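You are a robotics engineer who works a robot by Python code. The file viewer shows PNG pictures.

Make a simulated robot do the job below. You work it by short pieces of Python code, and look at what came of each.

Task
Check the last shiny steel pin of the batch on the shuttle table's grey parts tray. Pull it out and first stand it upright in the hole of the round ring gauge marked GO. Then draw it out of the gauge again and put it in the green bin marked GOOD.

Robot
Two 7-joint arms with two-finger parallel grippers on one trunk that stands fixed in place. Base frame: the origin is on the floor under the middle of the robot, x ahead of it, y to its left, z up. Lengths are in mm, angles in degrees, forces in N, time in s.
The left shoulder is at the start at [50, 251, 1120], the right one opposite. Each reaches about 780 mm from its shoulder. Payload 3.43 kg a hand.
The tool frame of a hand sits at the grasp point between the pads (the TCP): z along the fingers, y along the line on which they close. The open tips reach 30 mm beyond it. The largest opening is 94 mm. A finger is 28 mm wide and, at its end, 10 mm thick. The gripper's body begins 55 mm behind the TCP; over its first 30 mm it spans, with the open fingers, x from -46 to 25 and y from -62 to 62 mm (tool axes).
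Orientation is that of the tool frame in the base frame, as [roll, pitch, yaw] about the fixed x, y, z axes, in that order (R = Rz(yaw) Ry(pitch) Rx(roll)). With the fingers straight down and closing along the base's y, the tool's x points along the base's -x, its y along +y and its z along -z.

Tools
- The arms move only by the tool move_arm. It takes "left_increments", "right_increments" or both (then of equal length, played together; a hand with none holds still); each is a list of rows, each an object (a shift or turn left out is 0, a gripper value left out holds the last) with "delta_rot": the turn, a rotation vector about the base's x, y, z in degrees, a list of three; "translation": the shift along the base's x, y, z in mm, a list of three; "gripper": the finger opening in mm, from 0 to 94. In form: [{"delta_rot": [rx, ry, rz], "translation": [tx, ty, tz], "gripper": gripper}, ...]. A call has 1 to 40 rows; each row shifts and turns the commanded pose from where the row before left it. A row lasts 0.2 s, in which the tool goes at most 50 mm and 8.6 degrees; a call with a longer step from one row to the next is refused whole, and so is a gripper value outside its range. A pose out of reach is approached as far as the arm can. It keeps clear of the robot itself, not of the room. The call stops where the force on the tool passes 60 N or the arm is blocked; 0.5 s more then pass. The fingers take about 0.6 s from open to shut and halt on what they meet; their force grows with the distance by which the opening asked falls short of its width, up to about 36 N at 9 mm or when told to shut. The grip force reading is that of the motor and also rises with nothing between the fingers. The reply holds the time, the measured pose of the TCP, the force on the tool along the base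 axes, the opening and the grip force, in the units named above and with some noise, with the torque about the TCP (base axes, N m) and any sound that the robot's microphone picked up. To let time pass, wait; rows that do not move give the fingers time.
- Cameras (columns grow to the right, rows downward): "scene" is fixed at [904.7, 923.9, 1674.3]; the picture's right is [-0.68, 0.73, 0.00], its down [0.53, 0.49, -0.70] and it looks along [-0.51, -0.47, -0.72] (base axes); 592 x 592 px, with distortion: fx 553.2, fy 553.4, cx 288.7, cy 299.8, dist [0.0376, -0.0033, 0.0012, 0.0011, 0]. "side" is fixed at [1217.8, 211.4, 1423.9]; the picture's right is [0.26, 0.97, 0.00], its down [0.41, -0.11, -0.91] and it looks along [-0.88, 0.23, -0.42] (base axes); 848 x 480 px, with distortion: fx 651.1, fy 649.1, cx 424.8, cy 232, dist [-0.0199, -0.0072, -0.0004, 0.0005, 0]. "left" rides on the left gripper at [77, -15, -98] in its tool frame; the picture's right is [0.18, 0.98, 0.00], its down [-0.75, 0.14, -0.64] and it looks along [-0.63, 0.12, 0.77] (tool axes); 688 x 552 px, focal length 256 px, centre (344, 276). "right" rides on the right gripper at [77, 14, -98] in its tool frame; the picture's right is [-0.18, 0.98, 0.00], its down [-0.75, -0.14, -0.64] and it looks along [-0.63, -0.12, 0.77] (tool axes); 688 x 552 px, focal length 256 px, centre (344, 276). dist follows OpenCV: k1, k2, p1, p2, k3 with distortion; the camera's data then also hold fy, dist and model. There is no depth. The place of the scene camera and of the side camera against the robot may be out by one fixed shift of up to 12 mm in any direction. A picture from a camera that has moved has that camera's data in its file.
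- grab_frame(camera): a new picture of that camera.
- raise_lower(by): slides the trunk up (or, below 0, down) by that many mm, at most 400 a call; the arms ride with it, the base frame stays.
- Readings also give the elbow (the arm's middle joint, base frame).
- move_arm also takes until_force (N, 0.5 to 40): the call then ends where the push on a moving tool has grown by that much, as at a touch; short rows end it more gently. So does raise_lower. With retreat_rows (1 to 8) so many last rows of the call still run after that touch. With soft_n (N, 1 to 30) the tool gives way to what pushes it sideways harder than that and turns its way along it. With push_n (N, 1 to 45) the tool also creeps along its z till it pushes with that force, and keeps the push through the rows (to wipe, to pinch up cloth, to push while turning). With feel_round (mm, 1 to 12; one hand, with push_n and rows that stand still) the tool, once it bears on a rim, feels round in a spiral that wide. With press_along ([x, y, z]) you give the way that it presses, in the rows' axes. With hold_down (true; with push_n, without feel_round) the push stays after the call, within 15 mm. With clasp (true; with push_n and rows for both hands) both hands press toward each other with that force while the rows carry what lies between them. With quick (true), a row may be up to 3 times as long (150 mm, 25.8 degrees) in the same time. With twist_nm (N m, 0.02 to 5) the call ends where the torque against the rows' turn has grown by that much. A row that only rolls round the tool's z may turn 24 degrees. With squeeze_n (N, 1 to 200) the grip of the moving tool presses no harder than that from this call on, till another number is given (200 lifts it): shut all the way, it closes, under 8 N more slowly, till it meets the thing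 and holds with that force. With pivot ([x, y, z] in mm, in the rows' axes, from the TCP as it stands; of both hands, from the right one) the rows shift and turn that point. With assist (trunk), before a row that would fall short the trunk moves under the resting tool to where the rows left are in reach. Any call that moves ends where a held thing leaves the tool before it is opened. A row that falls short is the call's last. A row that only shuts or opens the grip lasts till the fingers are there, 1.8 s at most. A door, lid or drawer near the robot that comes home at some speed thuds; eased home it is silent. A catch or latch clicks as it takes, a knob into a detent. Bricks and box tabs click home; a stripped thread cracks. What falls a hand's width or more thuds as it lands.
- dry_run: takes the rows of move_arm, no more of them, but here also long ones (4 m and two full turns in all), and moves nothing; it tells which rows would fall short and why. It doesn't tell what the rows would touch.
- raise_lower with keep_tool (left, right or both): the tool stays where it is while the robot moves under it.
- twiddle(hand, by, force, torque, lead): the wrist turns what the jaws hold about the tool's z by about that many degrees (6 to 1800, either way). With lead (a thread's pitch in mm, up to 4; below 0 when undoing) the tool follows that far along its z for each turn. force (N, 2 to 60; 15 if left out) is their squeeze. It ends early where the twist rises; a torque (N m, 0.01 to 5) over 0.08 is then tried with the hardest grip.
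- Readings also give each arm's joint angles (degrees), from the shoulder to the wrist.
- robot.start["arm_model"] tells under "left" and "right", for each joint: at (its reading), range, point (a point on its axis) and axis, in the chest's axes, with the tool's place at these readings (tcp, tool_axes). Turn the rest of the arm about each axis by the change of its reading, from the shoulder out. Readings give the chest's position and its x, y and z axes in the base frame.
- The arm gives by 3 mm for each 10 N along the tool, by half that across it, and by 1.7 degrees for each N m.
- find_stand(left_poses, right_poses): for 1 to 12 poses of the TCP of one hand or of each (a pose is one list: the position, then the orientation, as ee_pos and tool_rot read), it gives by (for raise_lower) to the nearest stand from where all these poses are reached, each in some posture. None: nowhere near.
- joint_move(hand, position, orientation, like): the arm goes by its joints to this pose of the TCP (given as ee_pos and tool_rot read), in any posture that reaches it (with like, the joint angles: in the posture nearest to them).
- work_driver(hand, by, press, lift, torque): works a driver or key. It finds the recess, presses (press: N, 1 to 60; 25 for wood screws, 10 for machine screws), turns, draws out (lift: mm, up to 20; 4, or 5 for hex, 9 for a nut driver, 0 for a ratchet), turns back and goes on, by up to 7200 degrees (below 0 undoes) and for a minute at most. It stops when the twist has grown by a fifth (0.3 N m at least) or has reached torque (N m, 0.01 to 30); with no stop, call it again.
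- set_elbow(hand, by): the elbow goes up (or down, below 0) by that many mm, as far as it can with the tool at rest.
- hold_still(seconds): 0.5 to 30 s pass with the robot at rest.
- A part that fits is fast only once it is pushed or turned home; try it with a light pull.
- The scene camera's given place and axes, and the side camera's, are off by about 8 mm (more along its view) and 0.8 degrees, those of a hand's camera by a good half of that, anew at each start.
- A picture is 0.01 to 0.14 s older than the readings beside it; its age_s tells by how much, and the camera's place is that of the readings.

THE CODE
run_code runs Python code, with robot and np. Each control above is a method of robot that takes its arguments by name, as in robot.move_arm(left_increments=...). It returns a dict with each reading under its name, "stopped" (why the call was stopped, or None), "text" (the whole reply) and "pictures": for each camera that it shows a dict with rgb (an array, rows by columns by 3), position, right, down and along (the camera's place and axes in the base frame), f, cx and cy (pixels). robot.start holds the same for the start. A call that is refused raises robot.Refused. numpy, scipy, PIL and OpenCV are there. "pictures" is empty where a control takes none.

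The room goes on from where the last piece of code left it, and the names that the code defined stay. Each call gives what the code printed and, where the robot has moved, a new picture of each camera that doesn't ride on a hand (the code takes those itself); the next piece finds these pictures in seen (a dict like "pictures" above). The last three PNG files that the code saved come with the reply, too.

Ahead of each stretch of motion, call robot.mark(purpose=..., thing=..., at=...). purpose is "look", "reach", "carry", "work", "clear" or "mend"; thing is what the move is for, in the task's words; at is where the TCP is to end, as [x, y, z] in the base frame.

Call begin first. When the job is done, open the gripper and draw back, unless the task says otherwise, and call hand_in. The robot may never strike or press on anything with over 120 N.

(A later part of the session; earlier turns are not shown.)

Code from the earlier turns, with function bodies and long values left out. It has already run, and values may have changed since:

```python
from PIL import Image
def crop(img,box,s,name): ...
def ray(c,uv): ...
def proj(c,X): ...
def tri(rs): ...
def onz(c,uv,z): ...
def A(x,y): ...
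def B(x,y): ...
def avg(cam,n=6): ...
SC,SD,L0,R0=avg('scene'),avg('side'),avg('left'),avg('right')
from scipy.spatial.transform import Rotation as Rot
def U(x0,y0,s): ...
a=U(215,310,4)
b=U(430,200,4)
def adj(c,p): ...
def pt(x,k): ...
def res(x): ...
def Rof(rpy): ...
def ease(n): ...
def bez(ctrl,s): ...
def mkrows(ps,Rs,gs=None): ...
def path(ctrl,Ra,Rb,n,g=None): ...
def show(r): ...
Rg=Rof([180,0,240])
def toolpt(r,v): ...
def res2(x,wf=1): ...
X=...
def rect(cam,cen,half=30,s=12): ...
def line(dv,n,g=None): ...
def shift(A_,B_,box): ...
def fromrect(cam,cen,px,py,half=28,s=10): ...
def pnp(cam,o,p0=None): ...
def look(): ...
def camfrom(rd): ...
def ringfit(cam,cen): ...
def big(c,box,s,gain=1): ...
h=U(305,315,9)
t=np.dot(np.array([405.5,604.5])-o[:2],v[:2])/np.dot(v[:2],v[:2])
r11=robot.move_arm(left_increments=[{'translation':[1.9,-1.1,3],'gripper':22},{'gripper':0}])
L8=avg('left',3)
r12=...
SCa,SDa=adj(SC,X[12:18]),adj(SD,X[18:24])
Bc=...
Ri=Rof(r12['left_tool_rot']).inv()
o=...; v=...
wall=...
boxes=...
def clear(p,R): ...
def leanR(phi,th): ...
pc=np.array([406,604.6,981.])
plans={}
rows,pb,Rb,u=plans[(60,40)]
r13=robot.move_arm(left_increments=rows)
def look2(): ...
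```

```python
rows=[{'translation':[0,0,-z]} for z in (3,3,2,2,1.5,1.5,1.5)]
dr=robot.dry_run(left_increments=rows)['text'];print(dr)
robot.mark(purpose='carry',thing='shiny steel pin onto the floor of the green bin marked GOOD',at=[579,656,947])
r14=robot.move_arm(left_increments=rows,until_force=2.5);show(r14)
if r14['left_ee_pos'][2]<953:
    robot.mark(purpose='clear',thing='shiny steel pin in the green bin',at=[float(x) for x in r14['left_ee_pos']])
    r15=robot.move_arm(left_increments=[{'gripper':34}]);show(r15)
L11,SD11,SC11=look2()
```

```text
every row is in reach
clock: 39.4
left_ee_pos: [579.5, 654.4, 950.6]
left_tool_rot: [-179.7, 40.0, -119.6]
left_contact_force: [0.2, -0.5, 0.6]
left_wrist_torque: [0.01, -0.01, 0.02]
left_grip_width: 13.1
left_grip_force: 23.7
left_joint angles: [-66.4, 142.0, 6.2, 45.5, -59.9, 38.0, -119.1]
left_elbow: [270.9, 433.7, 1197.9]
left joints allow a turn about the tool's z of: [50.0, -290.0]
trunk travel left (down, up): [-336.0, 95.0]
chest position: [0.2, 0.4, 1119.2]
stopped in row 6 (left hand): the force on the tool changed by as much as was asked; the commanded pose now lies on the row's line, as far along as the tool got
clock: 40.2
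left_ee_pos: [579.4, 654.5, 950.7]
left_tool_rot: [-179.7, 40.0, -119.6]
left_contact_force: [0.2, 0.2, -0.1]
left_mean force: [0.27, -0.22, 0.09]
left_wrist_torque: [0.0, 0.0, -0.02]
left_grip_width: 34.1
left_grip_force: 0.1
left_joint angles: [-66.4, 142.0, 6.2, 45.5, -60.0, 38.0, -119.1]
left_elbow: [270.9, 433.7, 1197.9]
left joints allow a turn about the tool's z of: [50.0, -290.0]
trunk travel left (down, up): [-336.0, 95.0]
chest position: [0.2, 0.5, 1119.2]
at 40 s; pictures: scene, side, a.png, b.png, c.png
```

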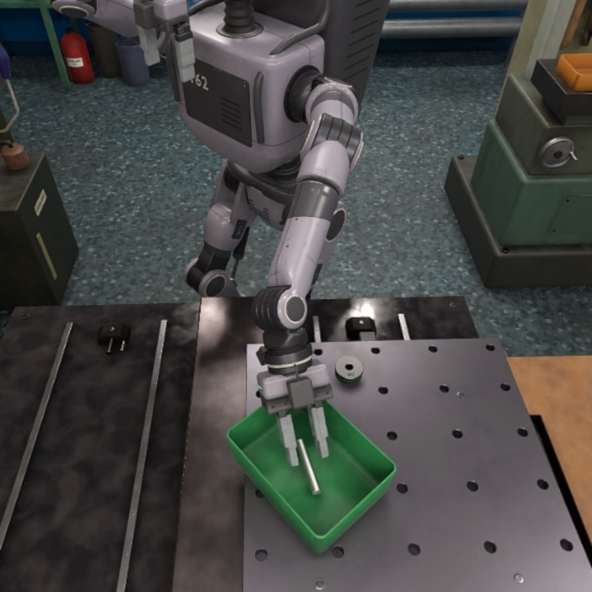

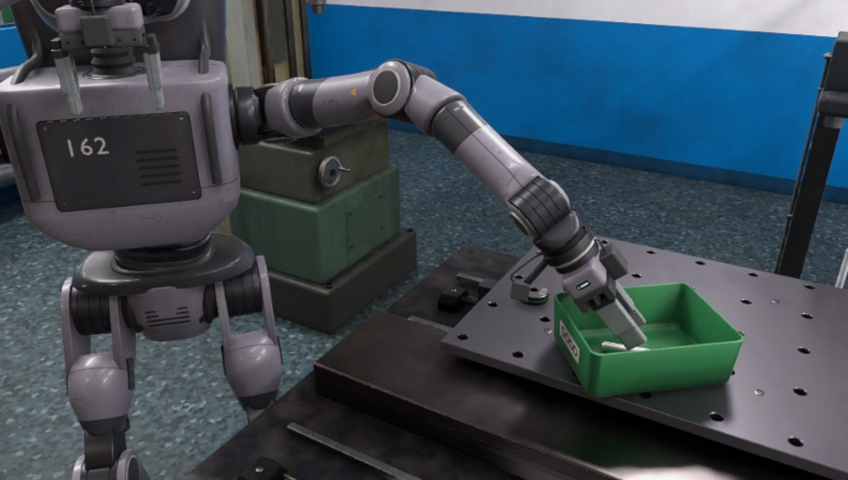

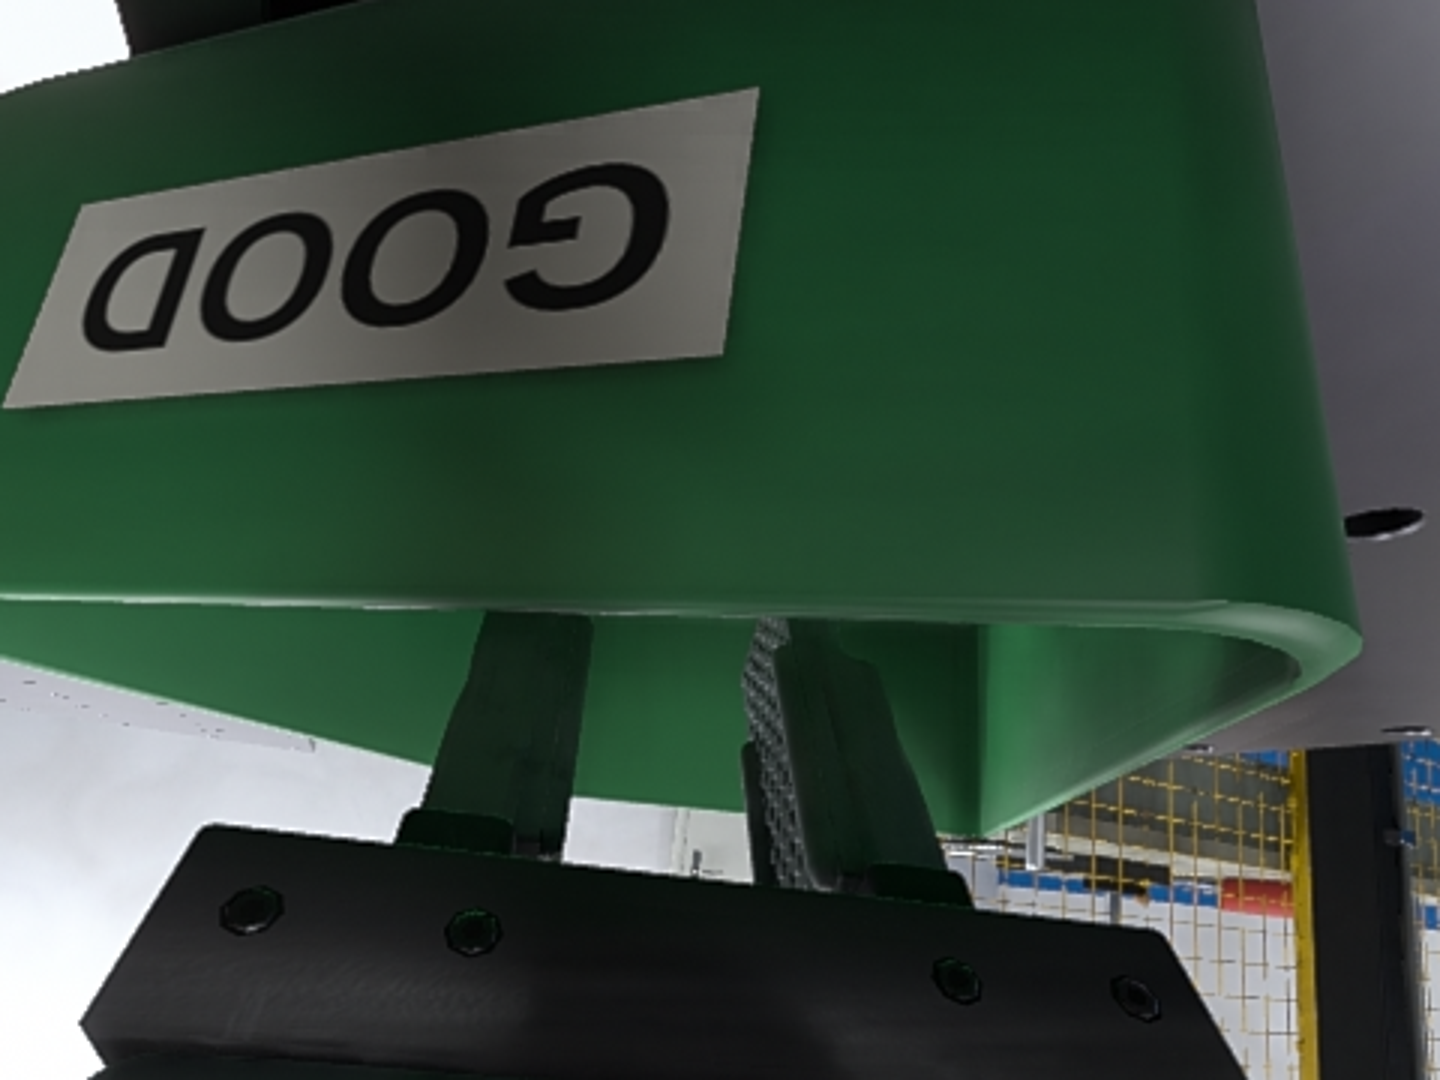

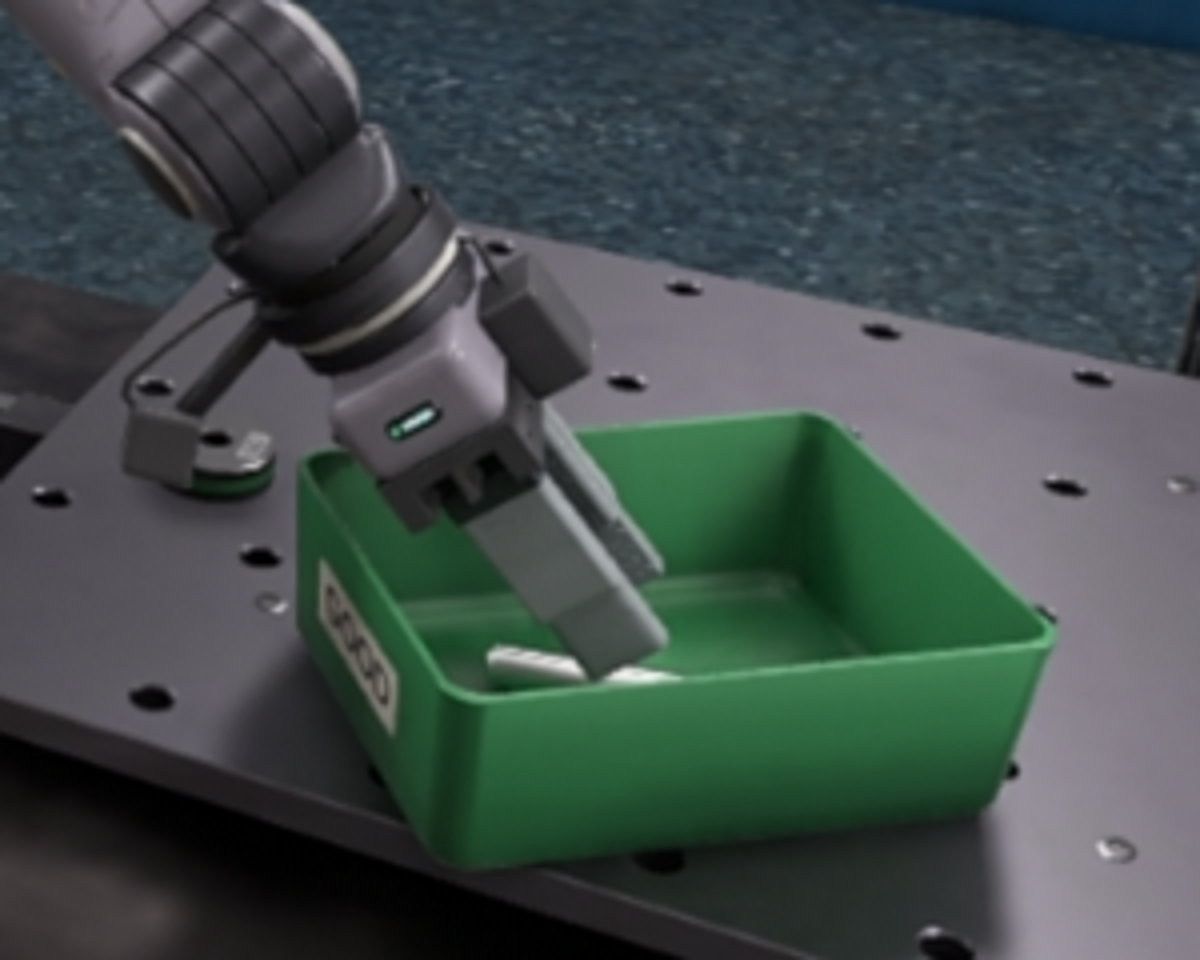

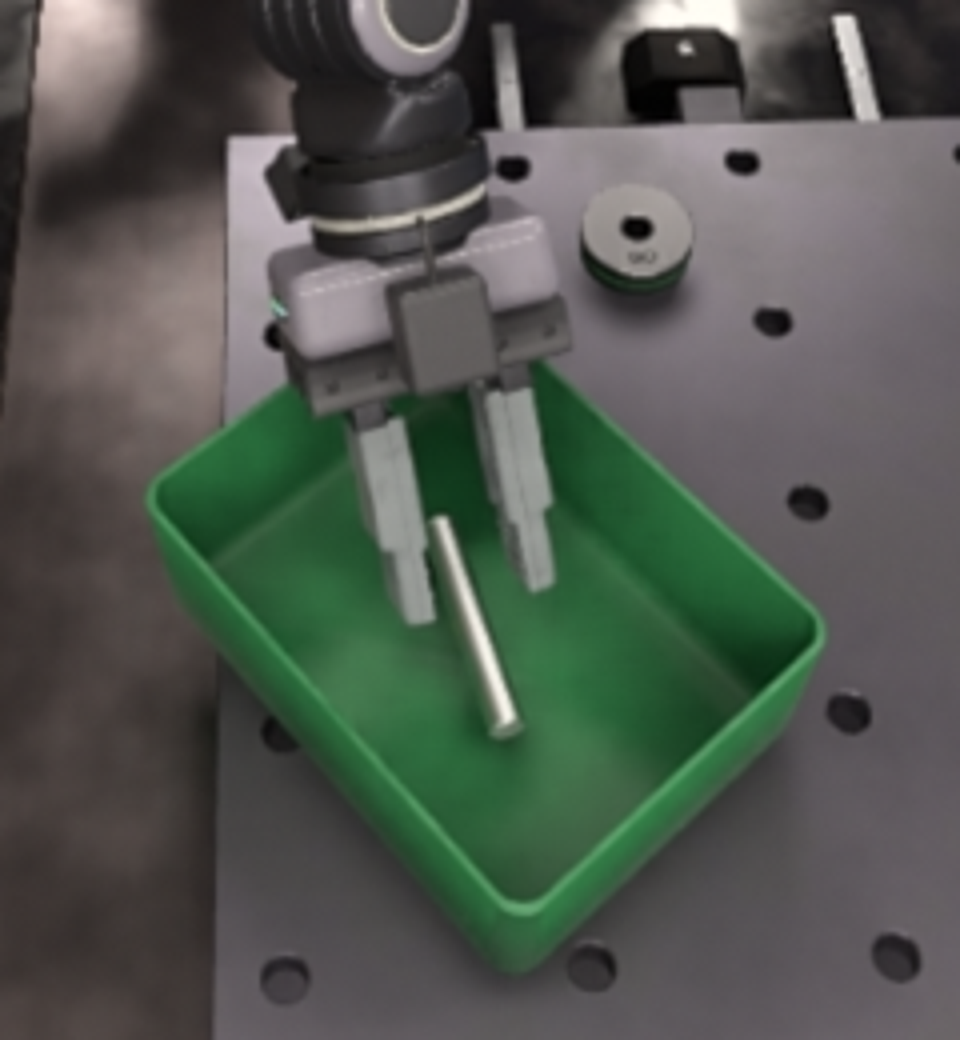

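```python
pn=np.array(r15['left_ee_pos']);pe=np.array([470,560,1120.])
Re,_=leanR(60,25)
ctrl=[pn,pn+[-10,-8,110],pe]
rows=path(ctrl,Rb,Re,9)
for r in rows[5:]:r['gripper']=94
rv=(Re*Rb.inv()).as_rotvec()
cl=[clear(bez(ctrl,s),Rot.from_rotvec(rv*s)*Rb) for s in np.linspace(0,1,50)]
cm_={k:round(min(c_[k] for c_ in cl)) for k in boxes if k!='pin'};print(cm_)
dr=robot.dry_run(left_increments=rows)['text'];print(dr)
if 'every row' in dr and min(cm_.values())>9:
    robot.mark(purpose='clear',thing='green bin marked GOOD with the pin in it',at=pe.tolist())
    r16=robot.move_arm(left_increments=rows);show(r16)
    C=avg('scene',4)
    Image.fromarray(np.hstack([big(SC,(215,310,420,565),4),big(C,(215,310,420,565),4)])).save('a.png')
    Image.fromarray(np.hstack([rect(adj(c_,X[12:18]),X[9:12],32,8) for c_ in (SC,C)])).save('b.png')
```

```text
{'fing': 17, 'body': 15, 'cam': 31, 'brk': 44}
every row is in reach
clock: 42.6
left_ee_pos: [469.2, 561.7, 1119.0]
left_tool_rot: [180.0, 25.1, -120.1]
left_contact_force: [0.0, -0.9, 0.7]
left_wrist_torque: [0.0, -0.03, -0.01]
left_grip_width: 93.6
left_grip_force: 0.1
left_joint angles: [-20.7, 133.4, 9.3, 78.3, -69.2, 71.4, -117.5]
left_elbow: [144.5, 465.9, 1306.9]
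left joints allow a turn about the tool's z of: [50.0, -290.0]
trunk travel left (down, up): [-336.0, 95.0]
chest position: [0.1, 1.5, 1120.3]
at 43 s; pictures: scene, side, a.png, b.png
```

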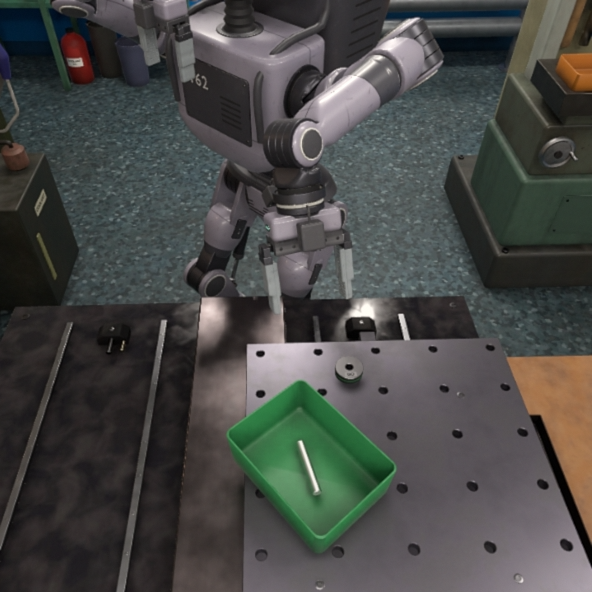

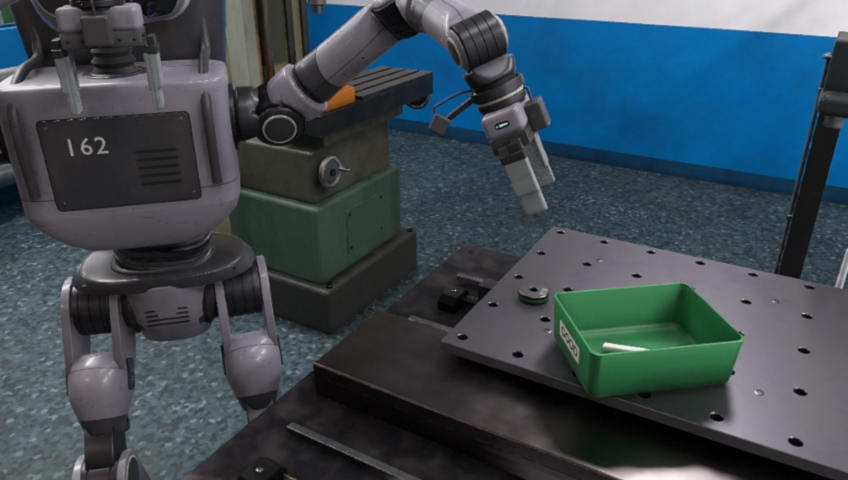

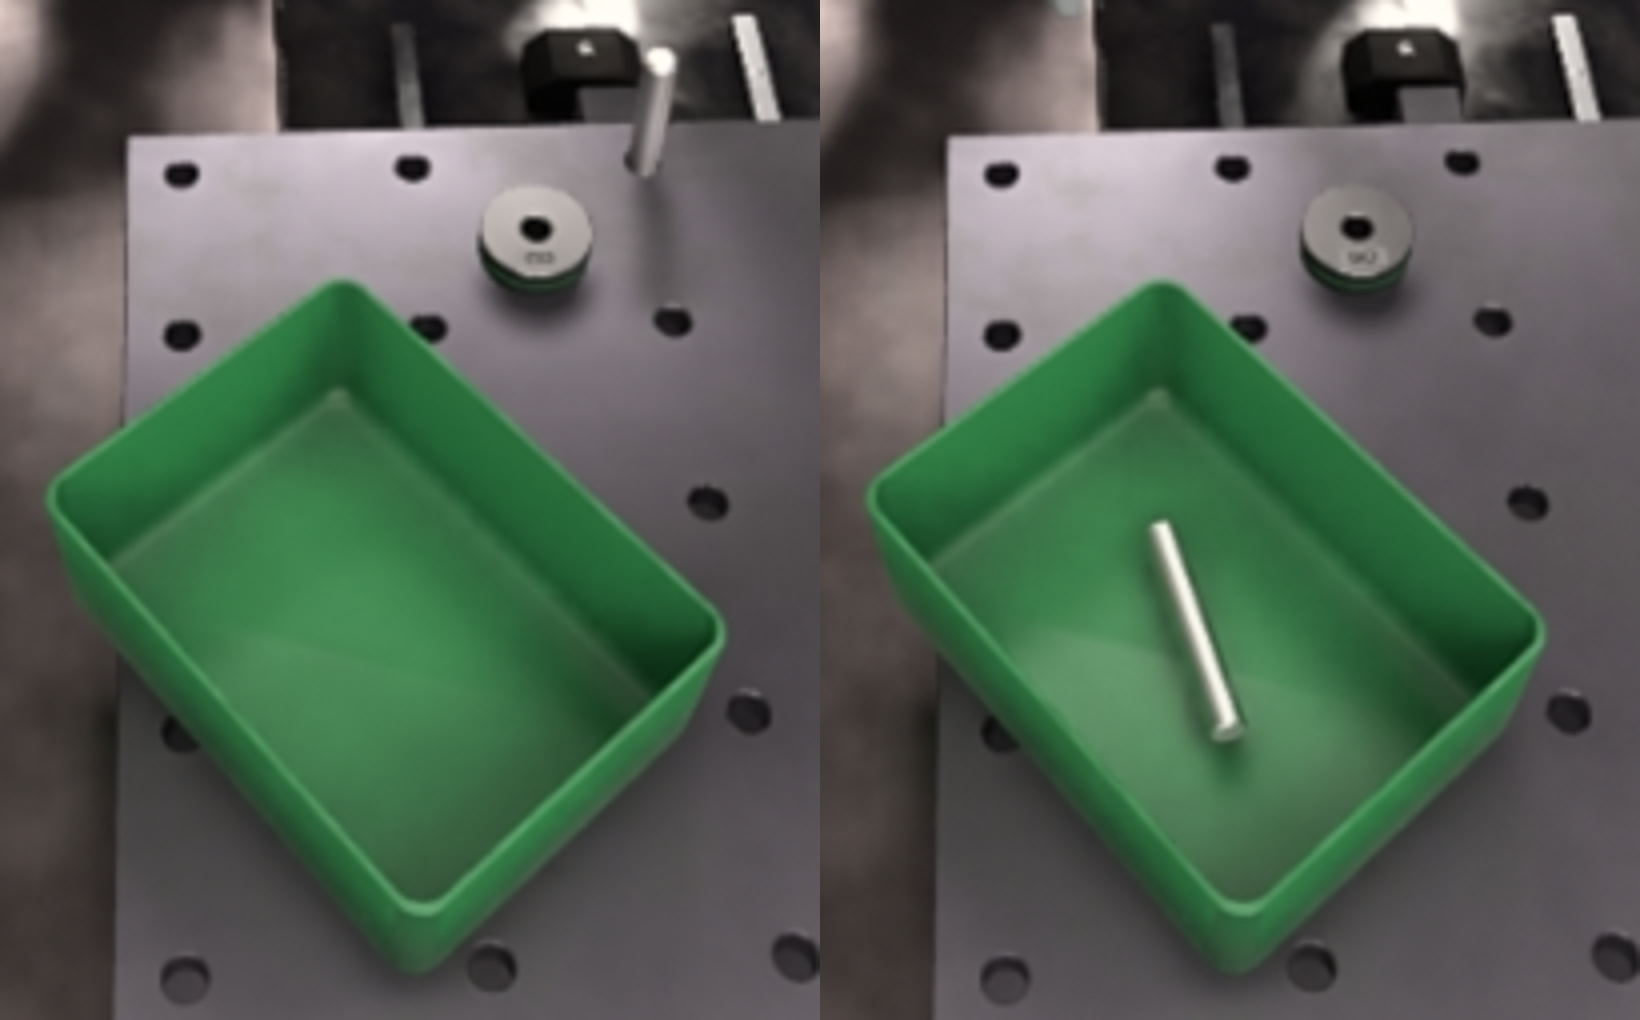

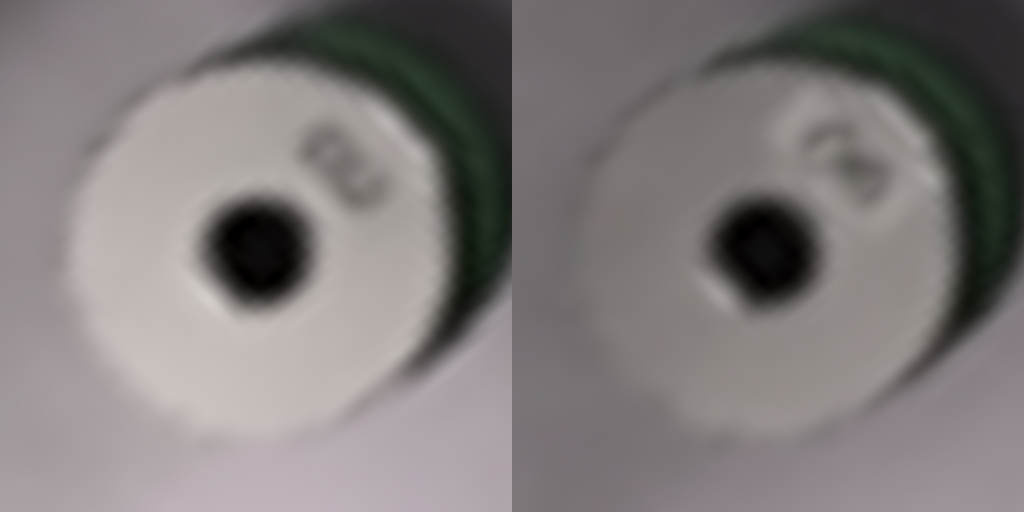

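Request:
hand_in()

```text
Handed in.
```

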